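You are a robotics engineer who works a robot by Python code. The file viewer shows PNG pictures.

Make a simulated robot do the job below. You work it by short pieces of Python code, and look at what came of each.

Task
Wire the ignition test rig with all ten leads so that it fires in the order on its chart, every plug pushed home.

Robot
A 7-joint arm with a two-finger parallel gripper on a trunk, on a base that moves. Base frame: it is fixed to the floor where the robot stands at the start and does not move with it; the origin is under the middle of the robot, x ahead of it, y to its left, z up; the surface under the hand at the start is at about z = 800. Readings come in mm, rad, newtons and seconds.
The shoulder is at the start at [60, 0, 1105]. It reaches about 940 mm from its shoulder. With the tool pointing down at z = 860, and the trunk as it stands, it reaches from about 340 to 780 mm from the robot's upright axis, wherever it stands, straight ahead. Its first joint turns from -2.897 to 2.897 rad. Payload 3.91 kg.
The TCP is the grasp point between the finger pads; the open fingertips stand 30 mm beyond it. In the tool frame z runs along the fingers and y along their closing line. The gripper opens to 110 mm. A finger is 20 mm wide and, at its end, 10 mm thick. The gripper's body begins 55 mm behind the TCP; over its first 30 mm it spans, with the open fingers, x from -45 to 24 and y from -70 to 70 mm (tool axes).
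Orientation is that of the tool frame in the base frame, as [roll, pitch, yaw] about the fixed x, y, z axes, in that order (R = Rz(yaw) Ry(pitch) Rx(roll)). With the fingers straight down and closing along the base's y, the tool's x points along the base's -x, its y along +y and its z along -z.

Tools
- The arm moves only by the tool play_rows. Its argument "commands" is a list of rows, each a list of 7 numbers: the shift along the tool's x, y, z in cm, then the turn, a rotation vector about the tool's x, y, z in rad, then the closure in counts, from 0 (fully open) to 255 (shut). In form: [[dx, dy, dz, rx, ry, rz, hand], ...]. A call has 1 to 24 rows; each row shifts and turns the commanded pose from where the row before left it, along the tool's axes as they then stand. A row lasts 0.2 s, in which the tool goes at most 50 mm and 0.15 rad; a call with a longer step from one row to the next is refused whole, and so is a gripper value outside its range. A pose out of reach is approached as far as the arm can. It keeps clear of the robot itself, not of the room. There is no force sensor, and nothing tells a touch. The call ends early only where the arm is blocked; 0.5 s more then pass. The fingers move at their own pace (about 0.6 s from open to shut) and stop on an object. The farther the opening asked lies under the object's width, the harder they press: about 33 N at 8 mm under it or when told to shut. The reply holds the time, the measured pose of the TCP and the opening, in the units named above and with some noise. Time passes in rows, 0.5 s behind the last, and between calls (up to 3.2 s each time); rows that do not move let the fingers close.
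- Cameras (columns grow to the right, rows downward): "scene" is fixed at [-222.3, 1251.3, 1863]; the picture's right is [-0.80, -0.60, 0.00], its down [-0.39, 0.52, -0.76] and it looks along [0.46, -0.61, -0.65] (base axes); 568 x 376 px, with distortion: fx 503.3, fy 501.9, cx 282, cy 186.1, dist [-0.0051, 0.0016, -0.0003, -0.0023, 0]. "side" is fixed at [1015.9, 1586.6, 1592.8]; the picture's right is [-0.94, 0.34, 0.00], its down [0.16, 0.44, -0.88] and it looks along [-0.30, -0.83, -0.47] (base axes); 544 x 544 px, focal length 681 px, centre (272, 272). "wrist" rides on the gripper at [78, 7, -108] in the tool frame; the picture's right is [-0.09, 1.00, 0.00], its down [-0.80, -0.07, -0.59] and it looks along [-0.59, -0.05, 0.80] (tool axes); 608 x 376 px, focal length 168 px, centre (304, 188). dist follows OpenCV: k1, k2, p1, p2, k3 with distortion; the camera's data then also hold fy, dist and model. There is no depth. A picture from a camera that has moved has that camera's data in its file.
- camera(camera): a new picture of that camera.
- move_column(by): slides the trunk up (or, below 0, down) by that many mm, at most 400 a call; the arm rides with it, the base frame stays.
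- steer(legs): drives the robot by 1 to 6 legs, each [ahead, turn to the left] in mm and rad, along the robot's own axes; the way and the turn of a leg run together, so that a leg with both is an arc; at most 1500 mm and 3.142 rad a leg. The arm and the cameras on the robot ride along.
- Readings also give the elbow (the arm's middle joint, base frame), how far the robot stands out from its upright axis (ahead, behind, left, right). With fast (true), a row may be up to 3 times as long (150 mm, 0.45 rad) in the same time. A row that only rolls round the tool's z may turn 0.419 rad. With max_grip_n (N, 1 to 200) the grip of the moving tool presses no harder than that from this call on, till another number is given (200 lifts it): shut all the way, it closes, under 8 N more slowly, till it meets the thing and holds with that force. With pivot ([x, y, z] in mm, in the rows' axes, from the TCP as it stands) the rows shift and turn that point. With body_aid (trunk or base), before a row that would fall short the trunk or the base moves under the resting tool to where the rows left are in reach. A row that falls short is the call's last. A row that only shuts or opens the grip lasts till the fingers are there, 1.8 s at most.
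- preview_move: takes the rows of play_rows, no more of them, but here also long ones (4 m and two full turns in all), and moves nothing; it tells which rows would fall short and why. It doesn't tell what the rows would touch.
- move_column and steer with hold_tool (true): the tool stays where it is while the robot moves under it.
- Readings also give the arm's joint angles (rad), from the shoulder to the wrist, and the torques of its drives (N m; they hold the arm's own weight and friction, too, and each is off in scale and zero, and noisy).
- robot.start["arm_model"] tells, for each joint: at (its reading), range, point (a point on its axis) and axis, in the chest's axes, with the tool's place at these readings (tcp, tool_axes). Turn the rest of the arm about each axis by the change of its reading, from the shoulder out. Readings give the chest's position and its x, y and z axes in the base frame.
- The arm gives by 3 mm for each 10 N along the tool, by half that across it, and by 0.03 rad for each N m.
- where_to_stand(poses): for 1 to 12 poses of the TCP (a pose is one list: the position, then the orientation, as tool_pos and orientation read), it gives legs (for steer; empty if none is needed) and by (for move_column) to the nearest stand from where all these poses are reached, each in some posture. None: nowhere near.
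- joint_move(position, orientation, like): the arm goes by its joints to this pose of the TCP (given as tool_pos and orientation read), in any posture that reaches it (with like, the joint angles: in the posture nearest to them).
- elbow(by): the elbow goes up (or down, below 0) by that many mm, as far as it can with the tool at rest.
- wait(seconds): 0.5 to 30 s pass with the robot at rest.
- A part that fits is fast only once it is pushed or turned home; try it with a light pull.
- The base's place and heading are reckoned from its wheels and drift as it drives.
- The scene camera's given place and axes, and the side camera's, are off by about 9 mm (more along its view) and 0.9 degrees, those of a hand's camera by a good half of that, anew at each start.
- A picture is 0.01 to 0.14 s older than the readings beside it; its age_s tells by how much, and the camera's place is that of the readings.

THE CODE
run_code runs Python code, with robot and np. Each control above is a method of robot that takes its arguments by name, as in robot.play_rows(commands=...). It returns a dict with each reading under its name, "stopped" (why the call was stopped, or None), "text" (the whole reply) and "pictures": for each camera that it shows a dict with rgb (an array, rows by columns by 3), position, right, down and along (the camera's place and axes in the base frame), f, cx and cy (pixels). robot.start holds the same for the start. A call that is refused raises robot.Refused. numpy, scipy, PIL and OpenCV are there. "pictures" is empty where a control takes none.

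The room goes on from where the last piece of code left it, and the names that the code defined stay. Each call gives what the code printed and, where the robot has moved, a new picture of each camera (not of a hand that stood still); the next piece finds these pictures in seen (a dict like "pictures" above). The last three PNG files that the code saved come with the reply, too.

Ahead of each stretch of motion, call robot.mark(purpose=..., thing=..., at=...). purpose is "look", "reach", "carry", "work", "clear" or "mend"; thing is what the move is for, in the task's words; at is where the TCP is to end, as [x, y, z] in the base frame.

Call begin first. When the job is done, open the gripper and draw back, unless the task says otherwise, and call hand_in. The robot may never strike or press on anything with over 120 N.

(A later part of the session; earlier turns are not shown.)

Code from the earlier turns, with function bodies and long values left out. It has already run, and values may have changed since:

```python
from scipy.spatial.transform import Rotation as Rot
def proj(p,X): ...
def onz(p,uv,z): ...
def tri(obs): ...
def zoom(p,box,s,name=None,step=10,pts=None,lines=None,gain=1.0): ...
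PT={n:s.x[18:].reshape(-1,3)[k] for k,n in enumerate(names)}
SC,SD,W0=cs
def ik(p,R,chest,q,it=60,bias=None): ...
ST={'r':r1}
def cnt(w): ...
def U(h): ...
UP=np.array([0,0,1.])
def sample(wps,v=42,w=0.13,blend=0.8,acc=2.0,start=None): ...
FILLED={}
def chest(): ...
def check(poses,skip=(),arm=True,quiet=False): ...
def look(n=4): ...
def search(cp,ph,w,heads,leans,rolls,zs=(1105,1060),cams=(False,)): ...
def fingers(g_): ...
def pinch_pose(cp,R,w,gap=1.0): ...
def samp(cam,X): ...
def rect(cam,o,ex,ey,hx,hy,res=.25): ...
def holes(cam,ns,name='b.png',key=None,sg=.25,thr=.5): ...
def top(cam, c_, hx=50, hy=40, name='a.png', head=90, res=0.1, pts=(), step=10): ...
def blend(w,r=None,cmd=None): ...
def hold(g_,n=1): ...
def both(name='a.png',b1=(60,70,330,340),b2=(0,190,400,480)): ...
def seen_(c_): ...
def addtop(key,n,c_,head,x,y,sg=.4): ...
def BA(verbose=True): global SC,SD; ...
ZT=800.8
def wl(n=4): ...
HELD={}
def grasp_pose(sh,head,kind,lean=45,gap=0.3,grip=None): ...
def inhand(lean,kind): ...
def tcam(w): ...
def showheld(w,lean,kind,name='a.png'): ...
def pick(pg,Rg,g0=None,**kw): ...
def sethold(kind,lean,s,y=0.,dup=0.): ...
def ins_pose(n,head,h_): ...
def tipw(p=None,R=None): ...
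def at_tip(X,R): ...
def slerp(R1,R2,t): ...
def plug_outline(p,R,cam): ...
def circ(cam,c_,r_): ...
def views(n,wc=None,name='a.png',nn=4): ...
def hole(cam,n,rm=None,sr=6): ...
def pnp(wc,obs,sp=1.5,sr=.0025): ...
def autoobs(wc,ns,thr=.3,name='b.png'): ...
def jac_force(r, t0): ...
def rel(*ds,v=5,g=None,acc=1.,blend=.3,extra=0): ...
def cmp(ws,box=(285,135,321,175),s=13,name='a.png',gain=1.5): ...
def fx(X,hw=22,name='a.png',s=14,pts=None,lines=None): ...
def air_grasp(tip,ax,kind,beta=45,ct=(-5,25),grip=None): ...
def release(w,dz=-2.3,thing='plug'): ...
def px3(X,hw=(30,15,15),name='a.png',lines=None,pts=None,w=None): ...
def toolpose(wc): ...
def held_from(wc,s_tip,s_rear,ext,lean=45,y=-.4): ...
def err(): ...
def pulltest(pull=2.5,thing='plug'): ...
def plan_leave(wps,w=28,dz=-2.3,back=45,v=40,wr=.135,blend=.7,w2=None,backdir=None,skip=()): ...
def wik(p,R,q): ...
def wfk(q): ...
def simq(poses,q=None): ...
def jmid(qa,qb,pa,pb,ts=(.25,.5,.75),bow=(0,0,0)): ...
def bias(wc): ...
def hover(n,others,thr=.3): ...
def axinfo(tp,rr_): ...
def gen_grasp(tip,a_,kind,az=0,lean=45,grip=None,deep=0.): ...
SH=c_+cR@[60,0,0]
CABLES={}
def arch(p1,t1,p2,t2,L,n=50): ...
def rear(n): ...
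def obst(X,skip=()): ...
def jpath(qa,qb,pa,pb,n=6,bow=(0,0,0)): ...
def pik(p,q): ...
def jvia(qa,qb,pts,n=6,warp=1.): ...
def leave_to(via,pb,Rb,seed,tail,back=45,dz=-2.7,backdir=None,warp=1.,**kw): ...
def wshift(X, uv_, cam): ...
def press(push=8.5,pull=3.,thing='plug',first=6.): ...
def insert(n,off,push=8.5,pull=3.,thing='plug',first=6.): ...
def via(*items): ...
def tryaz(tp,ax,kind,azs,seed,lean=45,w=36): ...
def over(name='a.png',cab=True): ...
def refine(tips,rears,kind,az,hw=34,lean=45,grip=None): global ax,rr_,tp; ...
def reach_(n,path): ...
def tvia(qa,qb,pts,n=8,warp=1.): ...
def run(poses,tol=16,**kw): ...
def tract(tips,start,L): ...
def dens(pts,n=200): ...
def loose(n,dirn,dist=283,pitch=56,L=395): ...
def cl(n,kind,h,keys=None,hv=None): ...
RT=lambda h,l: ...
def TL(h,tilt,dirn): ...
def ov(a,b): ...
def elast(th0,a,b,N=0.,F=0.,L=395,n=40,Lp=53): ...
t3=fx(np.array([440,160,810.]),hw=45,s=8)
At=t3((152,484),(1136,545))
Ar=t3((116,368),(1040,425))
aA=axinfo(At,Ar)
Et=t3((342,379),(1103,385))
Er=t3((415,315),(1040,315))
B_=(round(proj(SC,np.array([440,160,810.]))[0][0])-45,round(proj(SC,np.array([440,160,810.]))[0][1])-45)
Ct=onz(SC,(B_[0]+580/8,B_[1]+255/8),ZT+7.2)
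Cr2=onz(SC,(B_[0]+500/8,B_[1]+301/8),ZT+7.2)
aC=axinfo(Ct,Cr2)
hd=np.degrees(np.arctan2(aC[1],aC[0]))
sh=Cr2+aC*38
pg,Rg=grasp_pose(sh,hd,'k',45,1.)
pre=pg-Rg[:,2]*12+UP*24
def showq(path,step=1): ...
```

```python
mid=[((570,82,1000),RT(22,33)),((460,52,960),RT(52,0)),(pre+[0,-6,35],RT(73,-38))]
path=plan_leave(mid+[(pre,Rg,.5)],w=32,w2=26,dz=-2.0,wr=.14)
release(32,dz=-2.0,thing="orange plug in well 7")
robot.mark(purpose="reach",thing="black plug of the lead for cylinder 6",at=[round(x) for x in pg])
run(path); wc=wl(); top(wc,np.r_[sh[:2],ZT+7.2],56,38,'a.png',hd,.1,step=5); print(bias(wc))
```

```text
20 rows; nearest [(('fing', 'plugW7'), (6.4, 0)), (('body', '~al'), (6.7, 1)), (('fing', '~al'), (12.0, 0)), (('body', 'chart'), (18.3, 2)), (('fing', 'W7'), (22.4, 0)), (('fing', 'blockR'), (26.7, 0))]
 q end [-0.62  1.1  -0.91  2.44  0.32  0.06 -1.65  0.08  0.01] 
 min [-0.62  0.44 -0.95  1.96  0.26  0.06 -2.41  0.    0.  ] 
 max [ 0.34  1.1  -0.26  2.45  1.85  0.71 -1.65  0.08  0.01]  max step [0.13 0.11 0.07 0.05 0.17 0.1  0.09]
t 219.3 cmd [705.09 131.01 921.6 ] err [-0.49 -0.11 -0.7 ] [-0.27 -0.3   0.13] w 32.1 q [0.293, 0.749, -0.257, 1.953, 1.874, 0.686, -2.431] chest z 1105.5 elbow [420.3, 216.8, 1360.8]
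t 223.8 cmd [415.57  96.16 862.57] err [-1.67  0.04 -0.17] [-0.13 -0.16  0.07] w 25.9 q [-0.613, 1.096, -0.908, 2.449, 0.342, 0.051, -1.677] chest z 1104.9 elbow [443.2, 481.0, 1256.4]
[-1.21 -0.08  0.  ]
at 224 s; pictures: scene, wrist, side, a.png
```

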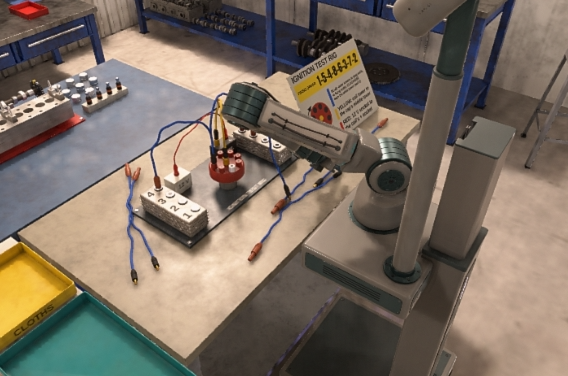

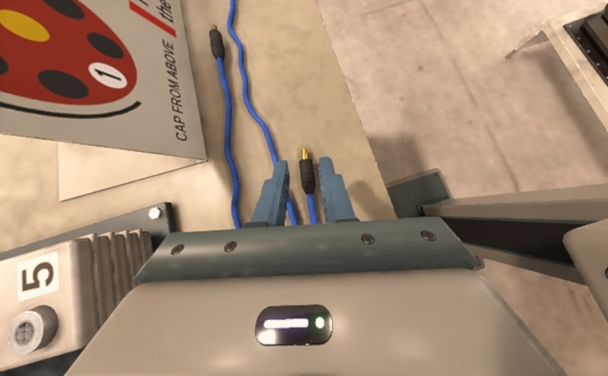

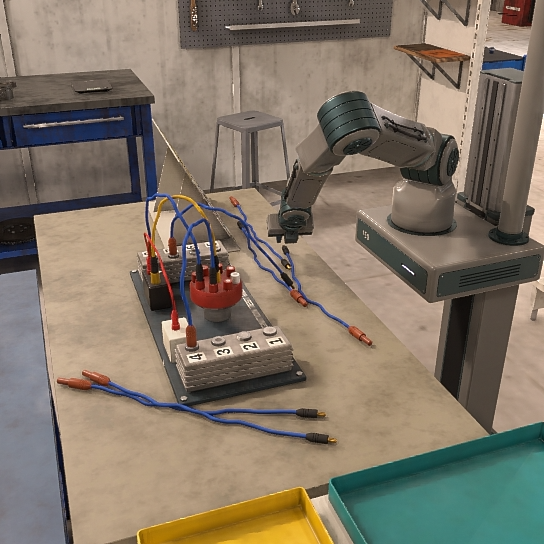

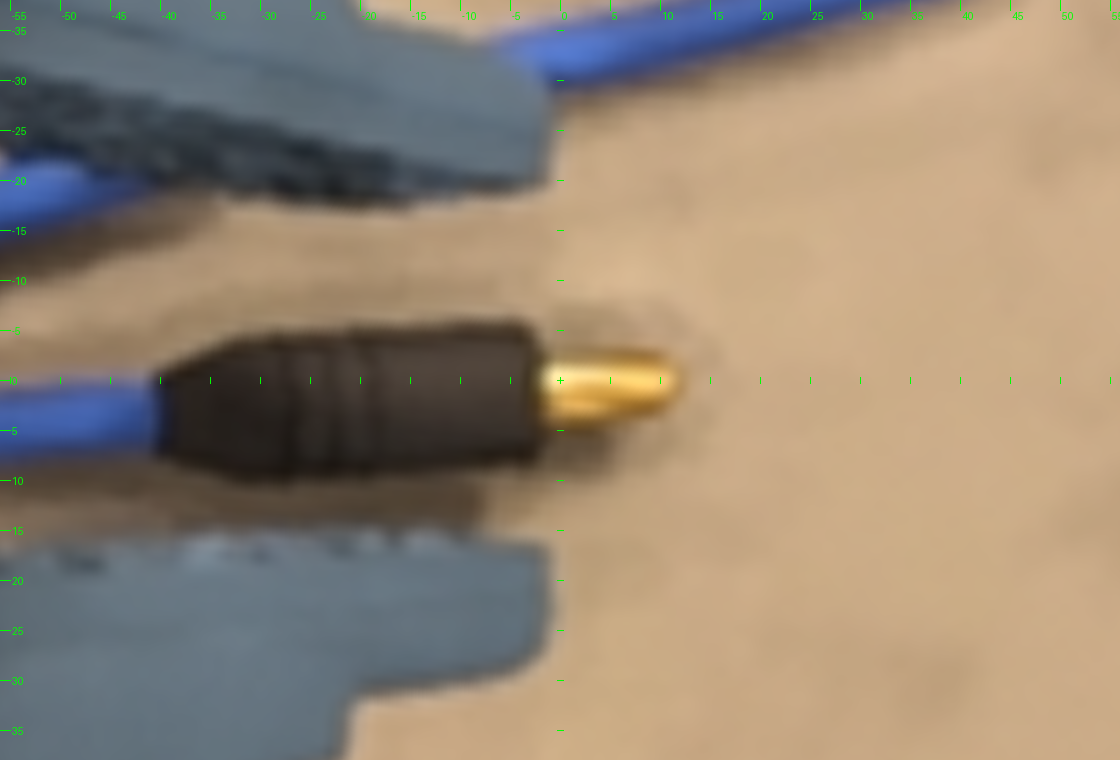

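```python
sh2=sh[:2]+U(hd)[:2]*(-3.0)+U(hd-90)[:2]*1.4
pg,Rg=grasp_pose(sh2,hd+3.5,'k',45,.6); pg=pg-bias(wc); print(pg)
robot.mark(purpose="reach",thing="black plug of the lead for cylinder 6",at=[round(x) for x in pg])
pick(pg,Rg); w=wl(); showheld(w,45,'k')
```

```text
[412.17  91.58 829.68]
[(('fing', 'table'), (0.6, 4)), (('body', 'table'), (36.0, 6)), (('body', '~al'), (64.3, 4))]
t 225.6 cmd [412.17  91.58 829.68] err [-0.97 -0.18  1.12] [-0.39 -0.04 -0.24] w 13.9 q [-0.557, 1.166, -0.815, 2.443, 0.346, -0.075, -1.656] chest z 1104.9 elbow [458.7, 472.8, 1231.6]
torque change [ 0.61 -0.93 -0.18  0.53  0.06  0.27 -0.06]
at 226 s; pictures: scene, wrist, side, a.png
```

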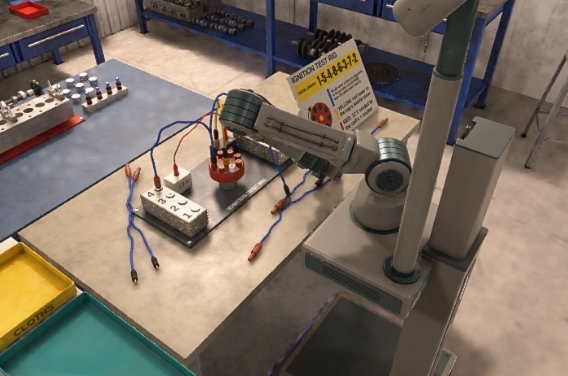

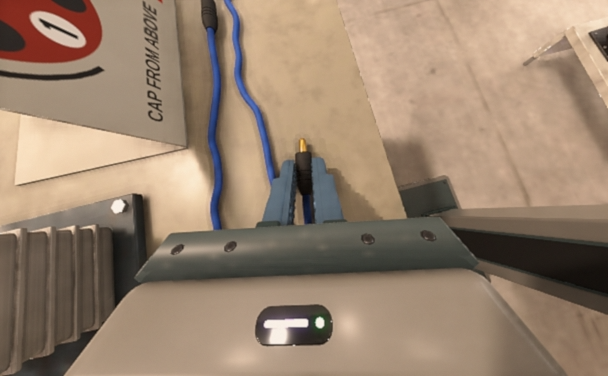

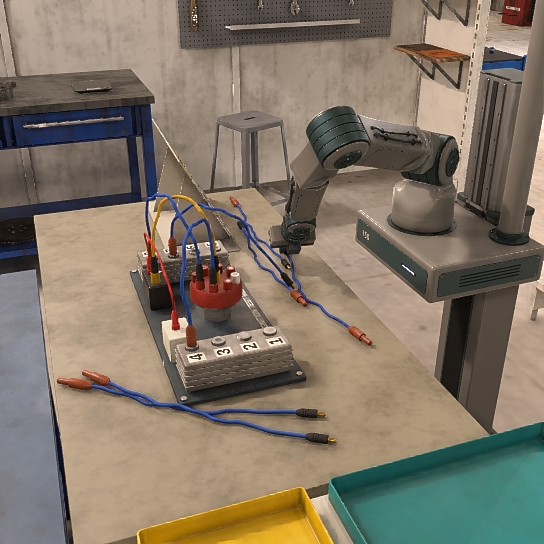

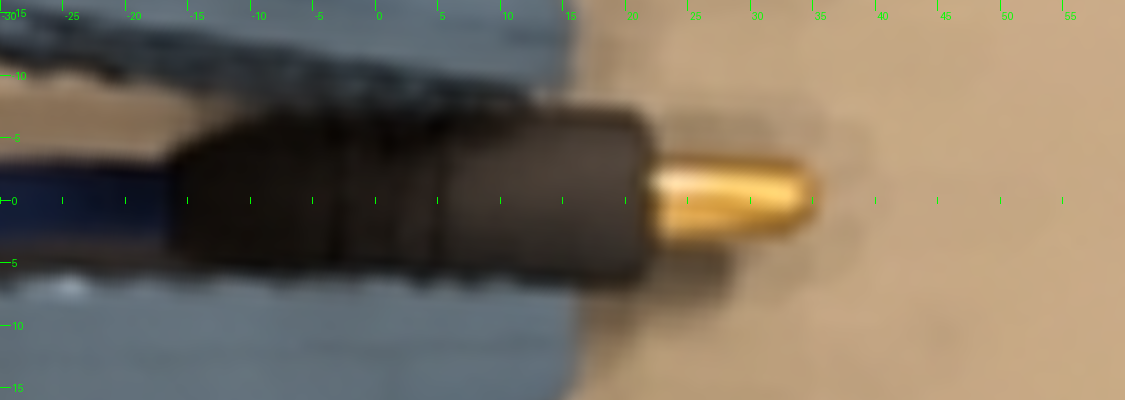

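```python
sethold('k',45,35.4,-.3,dup=-1.1); X0=ST['P']+ST['R']@HELD['tip']; Rs_=ST['R']
for h in (36,42,48):
    for hv in (9,-15):
        p,R=ins_pose('T4',h,hv); print(h,hv,[(k[0][0]+':'+k[1],v[0]) for k,v in check([(p,R,cnt(15 if hv>0 else 21))],skip=('T4',),arm=False,quiet=True)[:5]])
p4,R4=ins_pose('T4',42,9); T4=PT['T4']
pathA=sample(via((X0+[0,-6,40],RT(78,-36)),((412,30,930),RT(70,0)),((445,55,1015),RT(62,30)),((540,125,1032),RT(52,43)),((622,222,1025),R4),((675,285,985),R4,.8),(T4+[-7,-6,38],R4,.6),(T4+UP*20,R4,.5),(T4+UP*9,R4,.35)),v=38,w=.135,blend=.7)
check(pathA,skip=('T4',)); showq(pathA,3)
```

```text
36 9 [('c:~al', 1.8), ('f:plugTC', 7.2), ('f:~yel', 7.9), ('b:~yel', 8.1), ('f:plugT3', 10.1)]
36 -15 [('c:~al', -0.2), ('f:plugTC', 2.2), ('b:~yel', 5.9), ('f:~yel', 6.1), ('f:plugT3', 6.4)]
42 9 [('c:~al', -1.5), ('f:~yel', 10.3), ('f:plugTC', 10.7), ('b:~yel', 10.8), ('f:plugT3', 11.2)]
42 -15 [('c:~al', -0.7), ('f:plugTC', 4.3), ('f:~yel', 8.1), ('f:plugT3', 8.3), ('f:TC', 9.5)]
48 9 [('c:~al', -1.1), ('f:~yel', 12.1), ('f:plugT3', 12.5), ('b:~yel', 13.3), ('f:plugTC', 13.7)]
48 -15 [('c:~al', -0.8), ('f:plugTC', 6.0), ('f:~yel', 9.8), ('f:TC', 10.0), ('f:plugT3', 10.4)]
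26 rows; nearest [(('cam', '~al'), (-1.5, 25)), (('fing', 'table'), (8.9, 0)), (('fing', '~yel'), (10.5, 23)), (('body', '~yel'), (10.8, 25)), (('fing', 'plugTC'), (11.5, 25)), (('fing', 'plugT3'), (11.5, 25))]
 q end [ 0.22  0.59 -0.02  2.03  1.59  0.62 -2.36  0.01  0.01] 
 min [-0.53  0.29 -0.84  2.03  0.11 -0.06 -2.42  0.    0.  ] 
 max [ 0.61  1.11 -0.02  2.46  1.59  1.18 -1.68  0.07  0.02]  max step [0.19 0.19 0.12 0.06 0.11 0.15 0.12]
[412.  90. 838.] z [-0.11 -0.68 -0.73] [-0.53  1.11 -0.82  2.45  0.32 -0.06 -1.68] 0.0
[415.  70. 913.] z [-0.09 -0.39 -0.92] [-0.2   0.61 -0.79  2.43  0.12  0.16 -1.88] 0.0
[419.  51. 976.] z [-0.   -0.03 -1.  ] [ 0.31  0.33 -0.49  2.28  0.25  0.56 -2.19] 0.0
[ 434.   48. 1040.] z [ 0.16  0.31 -0.94] [ 0.56  0.29 -0.41  2.12  0.52  1.   -2.4 ] 0.0
[ 491.   83. 1076.] z [ 0.34  0.5  -0.79] [ 0.59  0.31 -0.35  2.06  0.8   1.18 -2.35] 0.0
[ 568.  161. 1078.] z [ 0.48  0.51 -0.72] [ 0.46  0.29 -0.24  2.12  1.07  1.   -2.21] 0.0
[ 629.  236. 1056.] z [ 0.53  0.47 -0.71] [ 0.32  0.34 -0.13  2.13  1.29  0.78 -2.16] 0.0
[ 673.  285. 1015.] z [ 0.53  0.47 -0.71] [ 0.24  0.47 -0.06  2.07  1.45  0.66 -2.23] 0.0
[692. 304. 974.] z [ 0.53  0.47 -0.71] [ 0.22  0.58 -0.02  2.04  1.58  0.62 -2.35] 0.0
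[693. 304. 971.] z [ 0.53  0.47 -0.71] [ 0.22  0.59 -0.02  2.03  1.59  0.62 -2.36] 0.0
at 226 s; pictures: none, as the robot has not moved
```

```python
path=sample(via((X0+[0,-6,40],RT(78,-36)),((412,30,930),RT(70,0)),((445,55,1015),RT(62,30)),((540,125,1030),RT(52,43)),((635,240,1018),R4)),v=38,w=.135,blend=.7)
w_=check(path)
robot.mark(purpose="carry",thing="black plug of lead 6 to the 5th tower",at=[round(x) for x in p4])
run(path); over('a.png')
```

```text
19 rows; nearest [(('fing', 'table'), (9.0, 0)), (('fing', '~al'), (43.1, 16)), (('body', 'table'), (46.9, 0)), (('body', '~al'), (72.0, 0)), (('arm', '~al'), (73.7, 0)), (('fing', '~yel'), (85.2, 18))]
 q end [ 0.33  0.3  -0.15  2.14  1.25  0.81 -2.14  0.    0.  ] 
 min [-0.53  0.29 -0.84  2.06  0.11 -0.06 -2.42  0.    0.  ] 
 max [ 0.61  1.11 -0.15  2.46  1.25  1.17 -1.68  0.07  0.02]  max step [0.19 0.19 0.12 0.06 0.11 0.15 0.12]
t 229.8 cmd [ 618.31  225.38 1067.54] err [-0.21 -0.38 -3.14] [-0.5  -0.03  0.16] w 13.9 q [0.288, 0.305, -0.202, 2.147, 1.257, 0.817, -2.157] chest z 1105.2 elbow [288.2, 251.7, 1455.9]
at 230 s; pictures: scene, wrist, side, a.png
```

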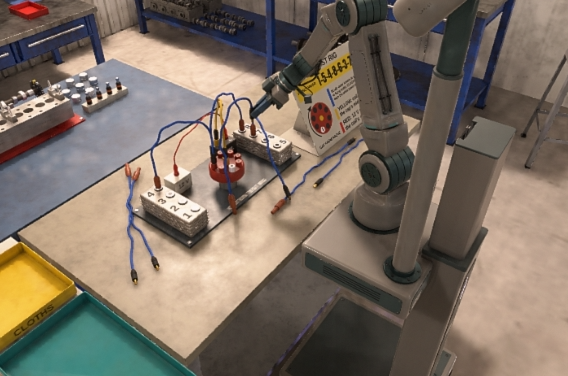

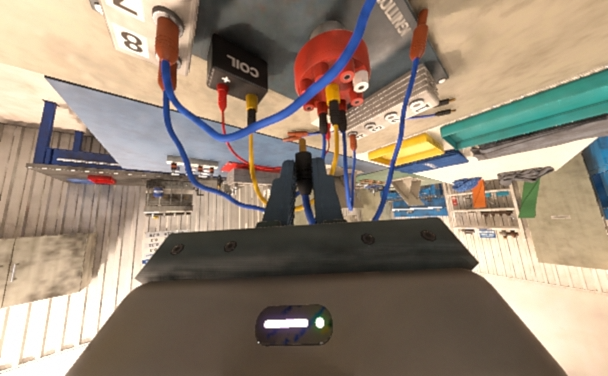

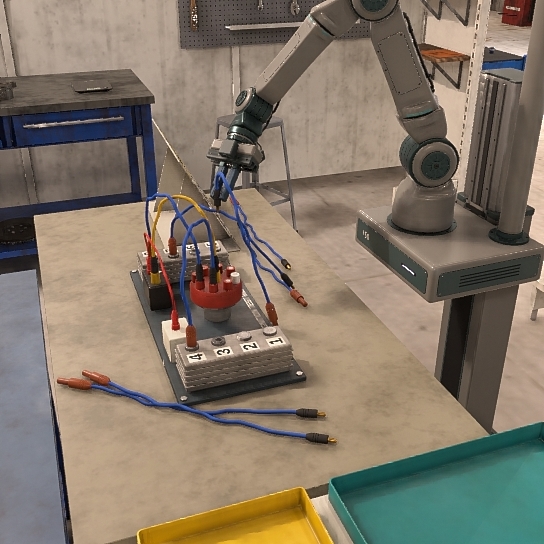

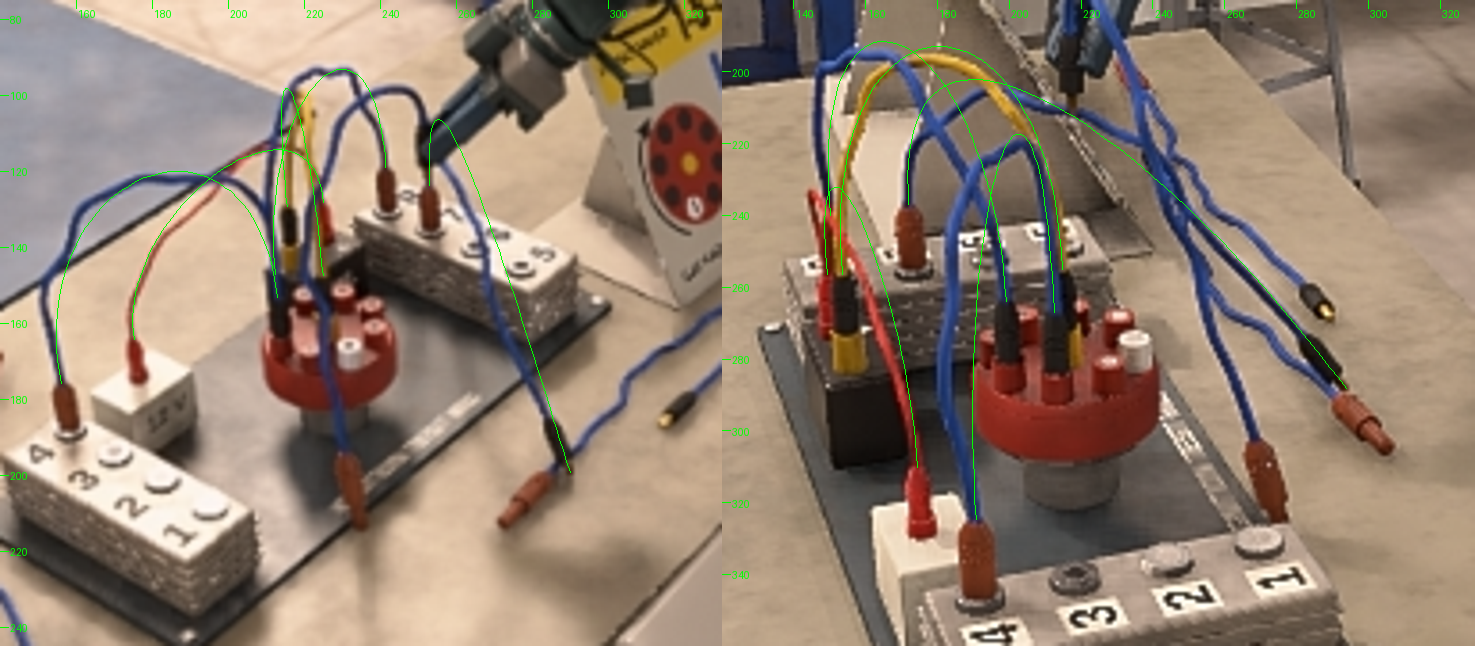

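```python
path=sample(via(((672,282,982),R4),(T4+[-8,-8,38],R4,.7),(T4+UP*20,R4,.5),(T4+UP*9,R4,.35)),v=28,w=.135,blend=.7)
w_=check(path,skip=('T4',))
run(path+path[-1:]); off=hover('T4',['T5','T6','T7','T0']); over('c.png')
```

```text
10 rows; nearest [(('cam', '~al'), (-1.9, 8)), (('fing', '~yel'), (10.1, 6)), (('body', '~yel'), (10.8, 9)), (('fing', 'plugTC'), (11.5, 9)), (('fing', 'plugT3'), (11.5, 9)), (('fing', '~8'), (13.4, 8))]
 q end [ 0.18  0.59 -0.06  2.04  1.61  0.64 -2.36  0.01  0.  ] 
 min [ 0.18  0.32 -0.19  2.04  1.27  0.64 -2.36  0.    0.  ] 
 max [ 0.28  0.59 -0.06  2.14  1.61  0.81 -2.16  0.06  0.02]  max step [0.02 0.04 0.03 0.02 0.06 0.04 0.03]
t 232.3 cmd [692.9  304.1  970.75] err [-0.7  -0.1  -0.05] [-0.42 -0.12  0.16] w 13.9 q [0.164, 0.586, -0.089, 2.04, 1.613, 0.649, -2.372] chest z 1105.3 elbow [385.2, 263.4, 1401.4]
tip est [-0.57 -0.53  8.66]
pnp shift [-0.12 -0.67 -2.24 -0.02 -0.03  0.01] sd [0.44 0.53 0.54] res {'T4': (0.1, 0.3), 'T5': (-0.1, 0.1), 'T6': (0.4, -0.4), 'T7': (-0.4, -0.1)}
tip off [-0.66 -1.22  6.45] axis tilt [ 0.09 -0.32]
at 232 s; pictures: scene, wrist, side, a.png, b.png, c.png
```

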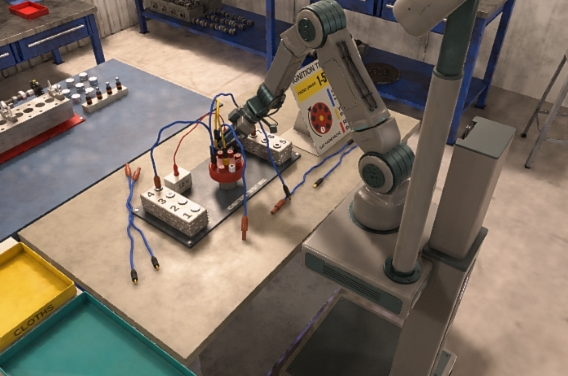

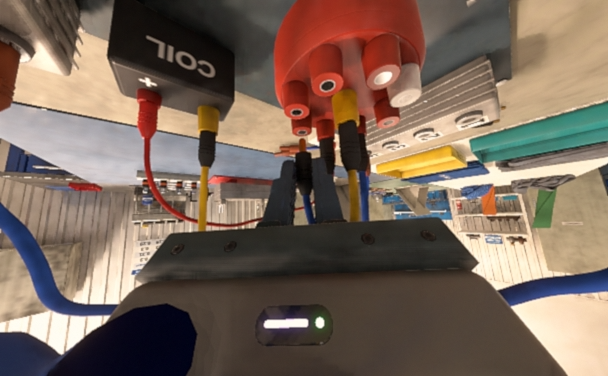

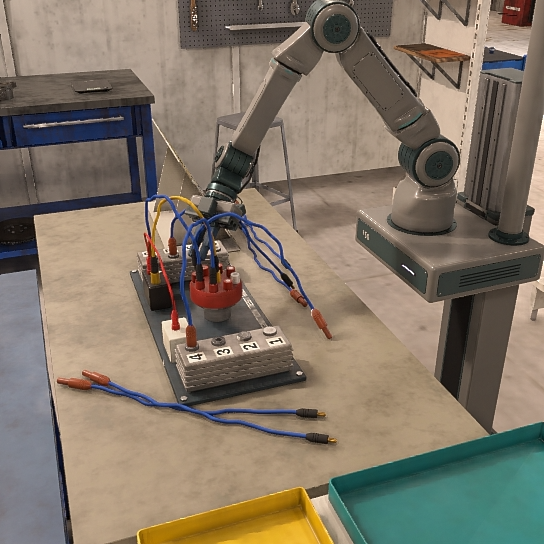

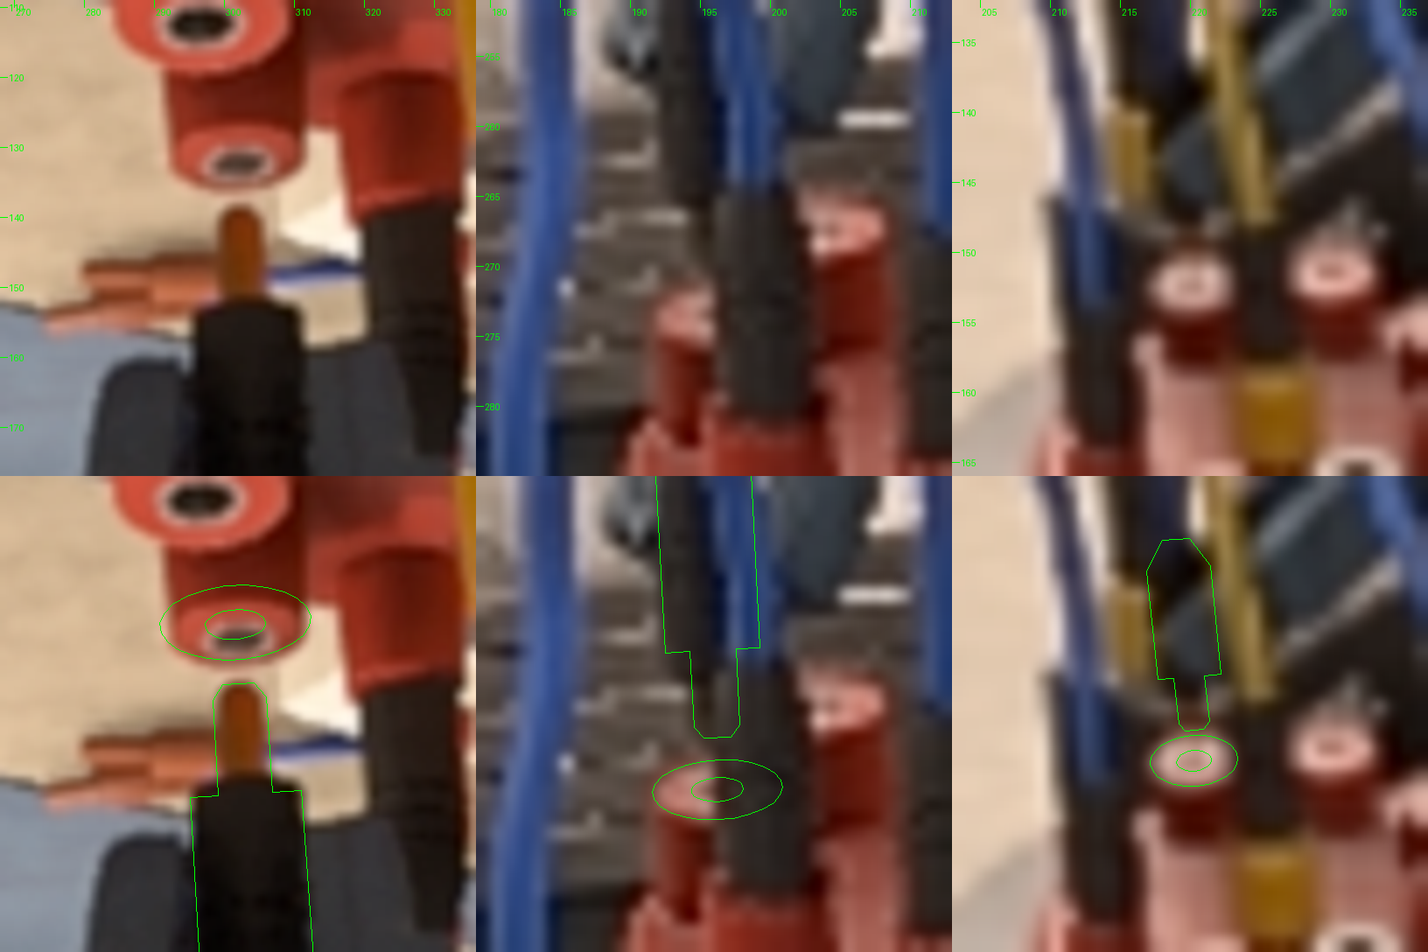

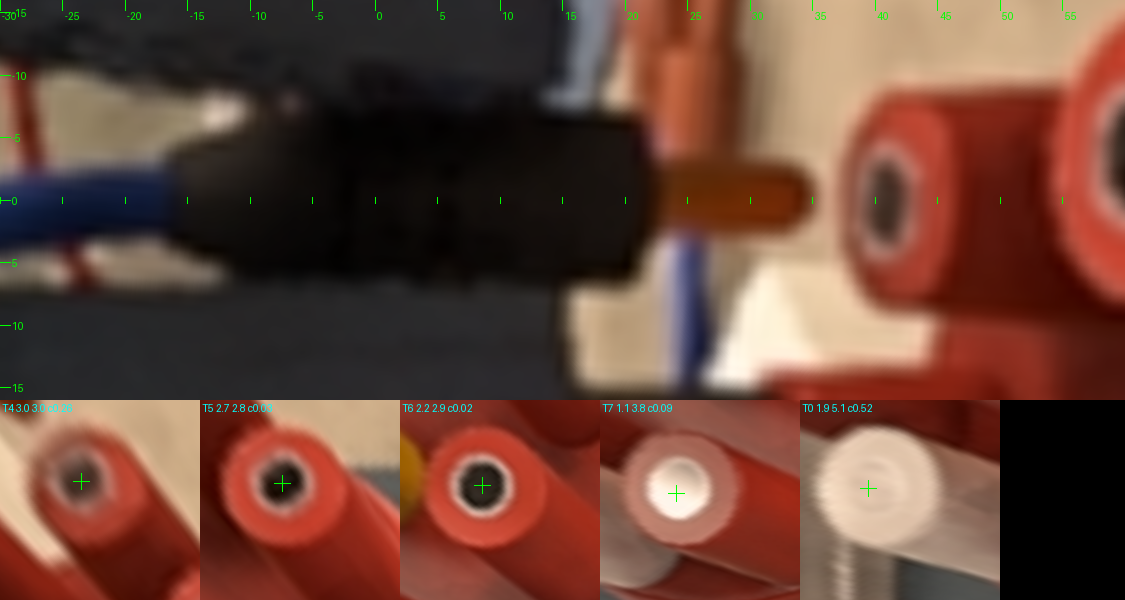

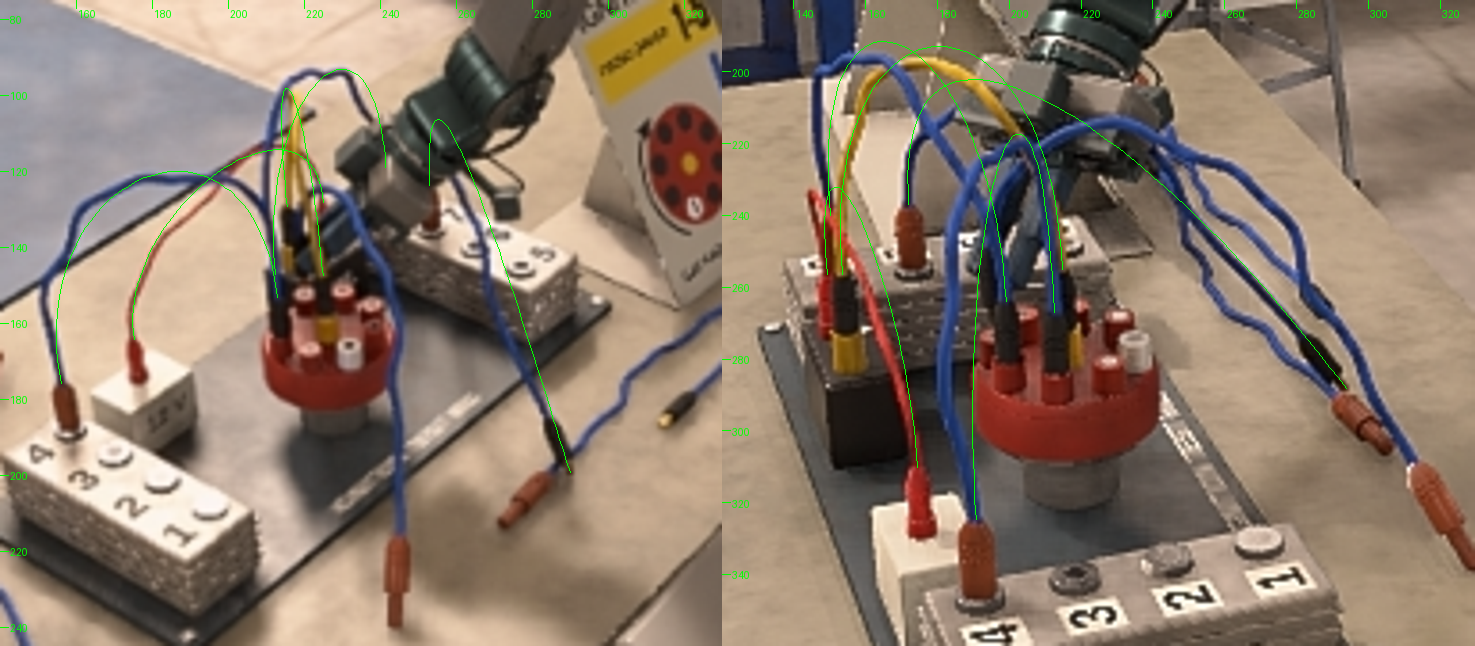

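```python
insert('T4',[-.65,-1.05,6.5],push=9,pull=2.3,thing="black plug in the 5th tower")
```

```text
t 233.6 cmd [693.55 305.15 958.25] err [-2.05 -1.65  0.85] [-0.3  -0.24  0.22] w 13.9 q [0.166, 0.611, -0.082, 2.042, 1.655, 0.646, -2.421] chest z 1105.3 elbow [393.2, 261.4, 1394.0]
entered: err change [-1.35 -1.55  0.9 ] force [ 0.28 -1.23  2.78]
t 235.0 cmd [695.22 306.65 940.25] err [-3.92 -3.35  7.85] [-0.01 -0.75  0.09] w 13.9 q [0.173, 0.642, -0.077, 2.04, 1.703, 0.656, -2.477] chest z 1104.3 elbow [402.5, 259.8, 1385.5]
pressed: give 8.2 force [-3.05 -3.68 19.17]
t 236.1 cmd [693.55 305.15 950.75] err [-1.75 -1.45 -2.25] [-0.6  -0.05 -0.04] w 13.9 q [0.168, 0.634, -0.08, 2.04, 1.679, 0.644, -2.45] chest z 1104.8 elbow [401.1, 263.5, 1387.6]
pull: hand rose 0.4 give -1.9 force [ 0.2  -2.13 -1.54]
at 236 s; pictures: scene, wrist, side, a.png
```

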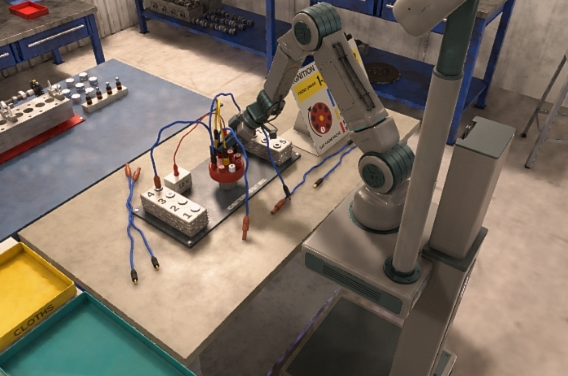

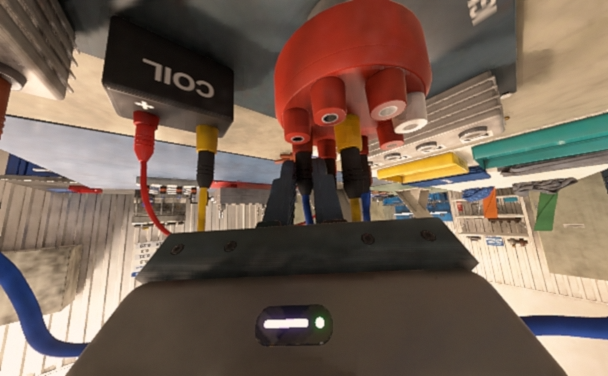

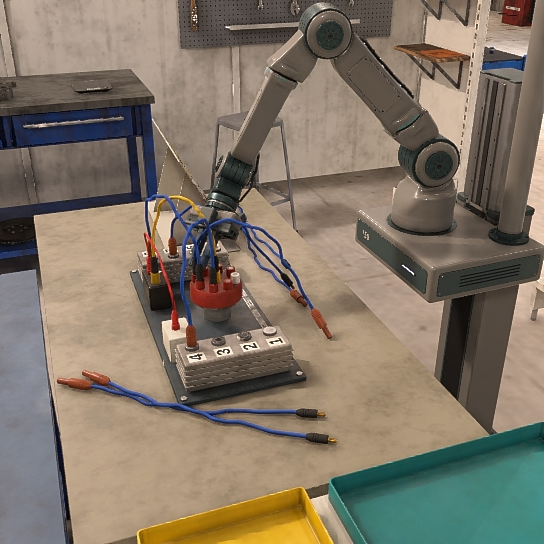

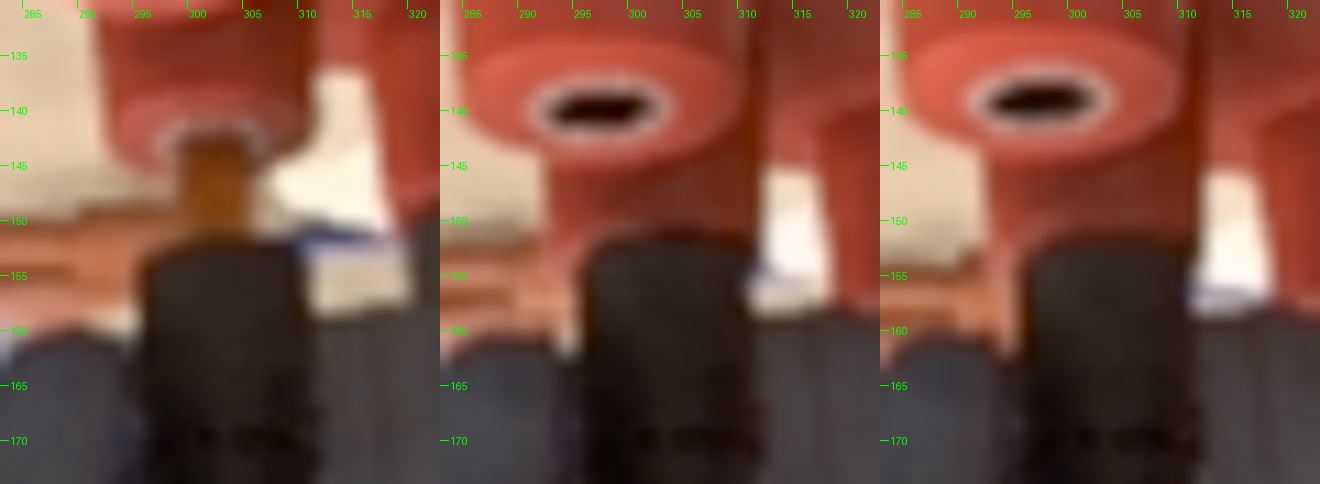

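```python
FILLED['T4']=(7.2,38)
X,e_=tri([(SC,(245,228)),(SD,(322,324))]); print(X); t3=fx(X,hw=20,s=16)
zoom(seen_('scene'),(230,90,300,160),11,'b.png',gain=1.3); over('c.png')
```

```text
[479.72 474.97 828.95]
at 236 s; pictures: a.png, b.png, c.png
```

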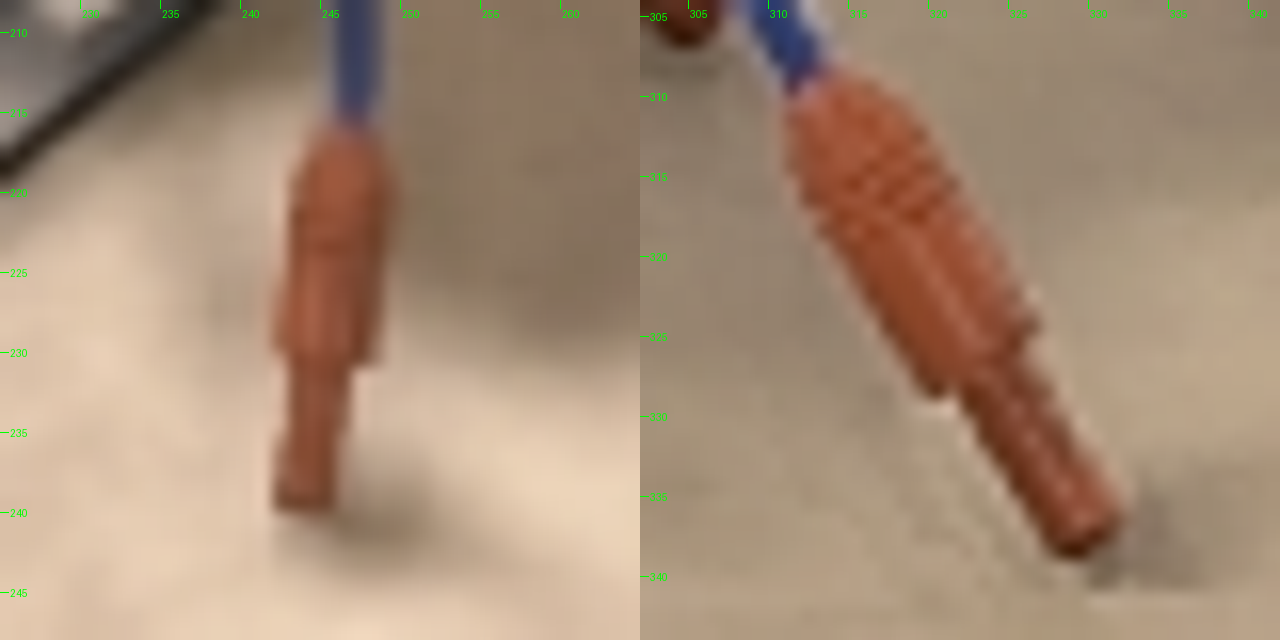

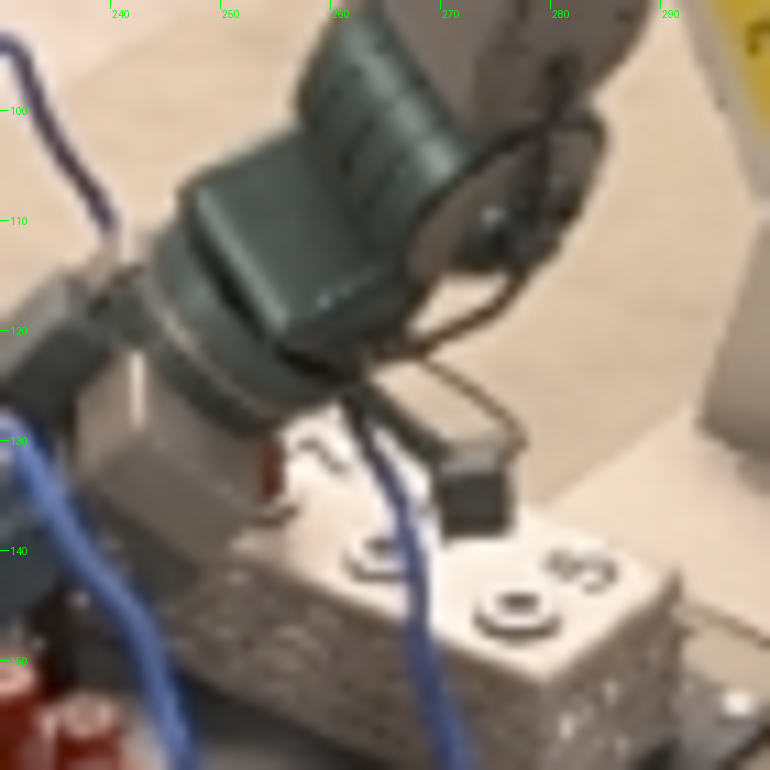

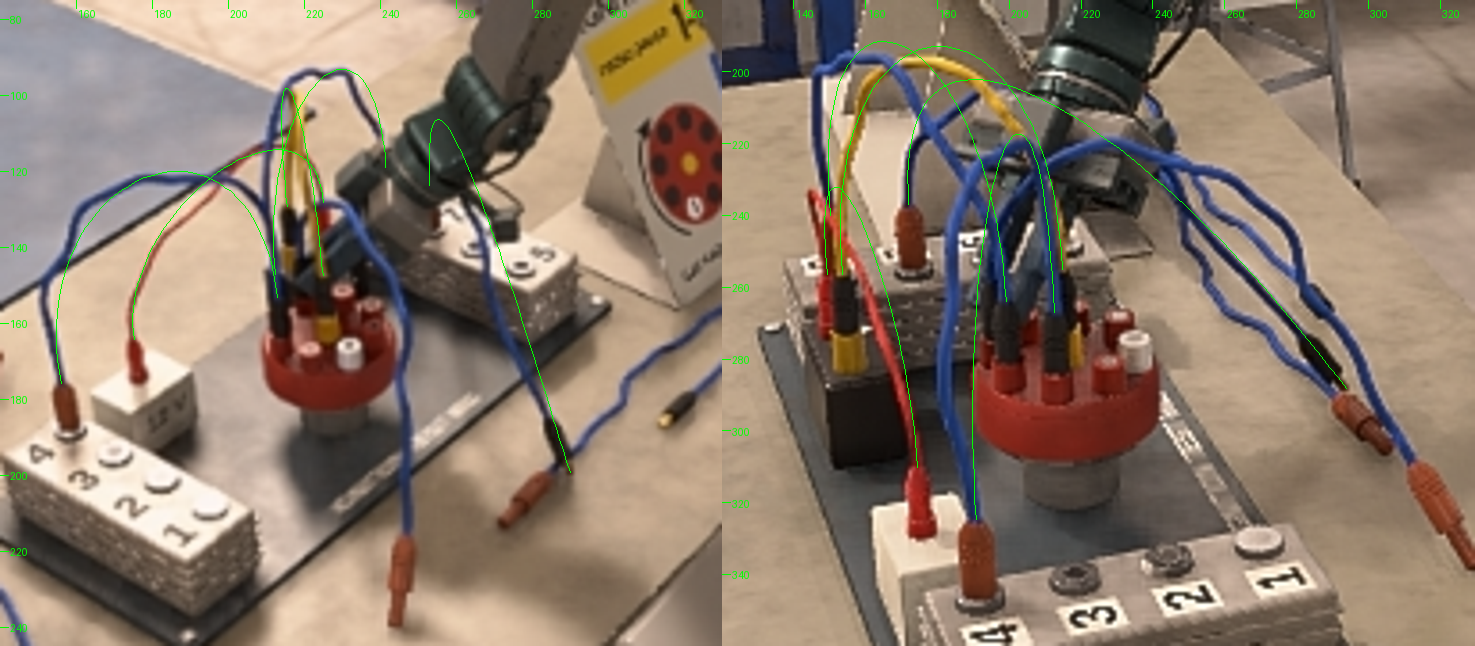

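```python
tp=t3((303,506),(1090,541)); rr_=t3((355,128),(808,85)); ax=axinfo(tp,rr_)
CABLES['loose']=arch(rear('T4'),UP,rr_,-ax,395); 
for k in ((403,275),): pass
tryaz(tp,ax,'o',[-40,-20,0,20,40],[-.3,.4,0,2.3,0,.5,0])
for h in (10,18,25): print('W6',h,cl('W6','o',h))
HELD.update(kind='k'); sethold('k',45,35.4,-.3,dup=-1.1)
```

```text
[468.53 494.87 803.8 ] 0.1
[491.26 449.49 852.45] 0.1
len 70.3 head 116.6 pitch 43.8
-40 z [-0.47 -0.08 -0.88] wrist [ 592.  485. 1040.] 487.0 [-0.69  0.86 -0.42  1.9   0.48  1.    1.59] 0.0 [('fing-table', 17.9), ('body-blockL', 26.7), ('body-W1', 41.8), ('fing-plate', 52.8)]
-20 z [-0.24 -0.06 -0.97] wrist [ 539.  480. 1060.] 434.0 [-0.7   0.73 -0.36  2.09  0.46  0.67  1.37] 0.0 [('fing-table', 24.6), ('body-blockL', 48.7), ('fing-plate', 59.8), ('body-W1', 60.6)]
0 z [-0.01  0.02 -1.  ] wrist [ 485.  461. 1067.] 378.0 [-0.61  0.62 -0.22  2.27  0.52  0.3   1.06] 0.0 [('fing-table', 31.3), ('fing-plate', 60.2), ('body-blockL', 74.9), ('fing-blockL', 83.2)]
20 z [ 0.19  0.15 -0.97] wrist [ 438.  430. 1060.] 323.0 [-0.13  0.6   0.29  2.44  0.64 -0.15  0.59] 0.0 [('fing-table', 24.6), ('fing-plate', 64.6), ('fing-blockL', 87.4), ('body-blockL', 96.2)]
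40 z [ 0.35  0.32 -0.88] wrist [ 403.  390. 1040.] 280.0 [ 0.43  0.84  0.79  2.57  0.48 -0.58  0.21] 2.8 [('fing-table', 17.9), ('fing-plate', 72.3), ('body-table', 77.9), ('fing-blockL', 90.1)]
W6 10 [('f:blockR', 13.8), ('b:~al', 14.2), ('f:W5', 29.1)]
W6 18 [('f:blockR', 13.8), ('b:~al', 22.9), ('f:W5', 27.3)]
W6 25 [('f:blockR', 13.8), ('b:chart', 17.8), ('f:W5', 25.7)]
at 236 s; pictures: none, as the robot has not moved
```

```python
from scipy.optimize import minimize
def _exp(v):
    a=np.linalg.norm(v,axis=-1)[...,None,None]+1e-12; K=np.zeros(v.shape+(3,)); K[...,0,1]=-v[...,2];K[...,0,2]=v[...,1];K[...,1,0]=v[...,2];K[...,1,2]=-v[...,0];K[...,2,0]=-v[...,1];K[...,2,1]=v[...,0]
    return np.eye(3)+np.sin(a)/a*K+(1-np.cos(a))/a**2*K@K
def rod_fk(V,L):
    B,n,_=V.shape; E=_exp(V); F=np.tile(np.eye(3),(B,1,1)); P=[np.zeros((B,3))]; ds=L/(n-1)
    for i in range(n):
        F=F@E[:,i]
        if i<n-1: P.append(P[-1]+F[:,:,2]*ds)
    return np.stack(P,1),F
def rod(V0,d,Fe,L=395,a=4.5e6,gj=.8):
    n=len(V0); ds=L/(n-1); wt=np.r_[2,np.ones(n-2),2][:,None]*[1,1,gj]
    def en(x):
        V=(x+np.vstack([np.zeros(3*n),np.eye(3*n)*1e-6])).reshape(-1,n,3); P,F=rod_fk(V,L)
        E=(a/ds/2*(V**2*wt).sum((1,2))+P[:,:,2].sum(1)*ds)/1e4+.02*((P[:,-1]-d)**2).sum(1)+300*((F-Fe)**2).sum((1,2))
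        return E[0],(E[1:]-E[0])/1e-6
    r=minimize(en,V0.ravel(),jac=True,method='L-BFGS-B',options=dict(maxiter=600)); V=r.x.reshape(n,3); return V,rod_fk(V[None],L)[0][0]
def twisted(p1,p2,tw,n=20,L=395):
    d=p2-p1; dirn=np.degrees(np.arctan2(d[1],d[0])); ax_=U(dirn+90); V=np.tile(ax_*np.pi/n,(n,1)); F0=Rot.from_rotvec(ax_*np.pi).as_matrix(); out={}
    for t in np.linspace(0,tw,int(abs(tw)/40)+2):
        V,P=rod(V,d,Rot.from_rotvec(UP*np.radians(t)).as_matrix()@F0,L)
    return P+p1
for tw in (0,-120,-200):
    P=twisted(rear('T4'),rear('W6'),tw); print(tw,P[::2].round().tolist())
P=twisted(rear('W4'),rear('T2'),-72); CABLES['t']=P; over('a.png'); del CABLES['t']
```

```text
0 [[710.0, 319.0, 950.0], [709.0, 316.0, 992.0], [707.0, 304.0, 1031.0], [701.0, 280.0, 1064.0], [693.0, 243.0, 1082.0], [685.0, 203.0, 1080.0], [678.0, 169.0, 1058.0], [673.0, 147.0, 1023.0], [671.0, 137.0, 983.0], [670.0, 135.0, 942.0]]
-120 [[710.0, 319.0, 950.0], [709.0, 316.0, 992.0], [707.0, 304.0, 1031.0], [700.0, 280.0, 1064.0], [690.0, 245.0, 1082.0], [678.0, 205.0, 1080.0], [670.0, 171.0, 1058.0], [667.0, 149.0, 1023.0], [667.0, 138.0, 983.0], [669.0, 135.0, 942.0]]
-200 [[710.0, 319.0, 950.0], [710.0, 316.0, 992.0], [707.0, 304.0, 1031.0], [699.0, 281.0, 1064.0], [687.0, 246.0, 1082.0], [674.0, 207.0, 1080.0], [665.0, 173.0, 1057.0], [662.0, 151.0, 1023.0], [665.0, 139.0, 983.0], [669.0, 135.0, 942.0]]
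at 236 s; pictures: a.png
```

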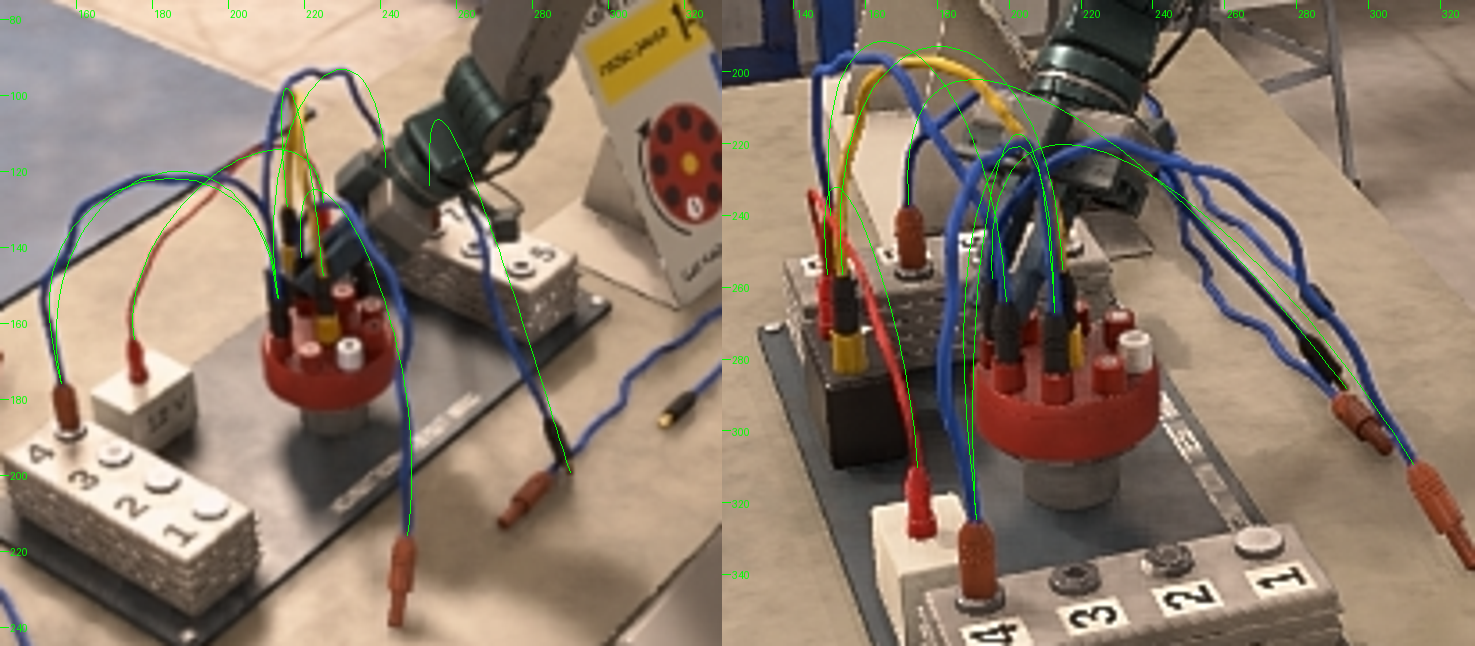

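```python
AZ=6; pg,Rg=gen_grasp(tp,ax,'o',AZ); pre=pg-Rg[:,2]*34; print(pg,pre)
pb=pre-Rg[:,2]*25+[-18,8,0]
path=leave_to([(615,232,1058),(520,290,1060),(452,400,1000)],pb,Rg,[-.5,.5,-.1,2.35,.55,.2,.9],[(pre,Rg,.5)],w=21,w2=38,dz=-1.8,back=62)
print([round(x[2]) for x in path[:6]]); print(check(path[1:],arm=False,quiet=True,skip=('al',))[:5])
```

```text
[481.62 464.23 862.24] [479.74 462.38 896.13]
qa [ 0.22  0.48 -0.12  2.11  1.51  0.7  -2.32] qb [-0.73  0.42 -0.31  2.38  0.48  0.32  1.06] 0.0
21 rows; nearest [(('cam', '~al'), (-0.6, 0)), (('fing', 'plugT4'), (2.7, 0)), (('fing', 'plugTC'), (3.9, 0)), (('fing', '~loose'), (7.6, 0)), (('fing', '~yel'), (7.7, 0)), (('body', '~loose'), (8.2, 0))]
 q end [-0.58  0.5  -0.19  2.34  0.46  0.26  1.03  0.03  0.01] 
 min [-0.62  0.03 -0.25  2.04  0.44  0.26 -2.43  0.    0.  ] 
 max [ 0.21  0.62 -0.08  2.52  1.66  0.69  1.06  0.04  0.01]  max step [0.15 0.11 0.07 0.05 0.13 0.04 0.33]
 after leaving [(('body', '~al'), (20.7, 0)), (('fing', '~loose'), (21.1, 17)), (('fing', '~yel'), (27.3, 0)), (('fing', '~al'), (34.7, 2))]
[206, 206, 206, 200, 188, 176]
[(('fing', 'plugT4'), (9.3, 0)), (('fing', 'plugTC'), (9.4, 0)), (('fing', '~loose'), (11.8, 0)), (('fing', '~yel'), (12.1, 0)), (('body', '~loose'), (14.0, 0))]
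at 236 s; pictures: none, as the robot has not moved
```

```python
release(21,dz=-1.8,thing="black plug in the 5th tower")
robot.mark(purpose="reach",thing="orange plug of lead 6",at=[round(x) for x in pg])
run(path); t3=px3((tp+rr_)/2,hw=(40,20,18),pts=[tp,rr_]); over('b.png')
```

```text
t 236.8 cmd [693.55 305.15 948.95] err [-2.55 -0.05 -1.05] [-0.54  0.01  0.05] w 20.6 q [0.168, 0.634, -0.079, 2.04, 1.681, 0.642, -2.45] chest z 1105.0 elbow [396.1, 262.0, 1388.1]
t 241.4 cmd [479.74 462.38 896.13] err [-1.44  0.12 -2.53] [-0.17 -0.1   0.16] w 37.8 q [-0.602, 0.506, -0.213, 2.344, 0.51, 0.26, 0.986] chest z 1105.0 elbow [325.2, 421.6, 1418.7]
at 241 s; pictures: scene, wrist, side, a.png, b.png
```

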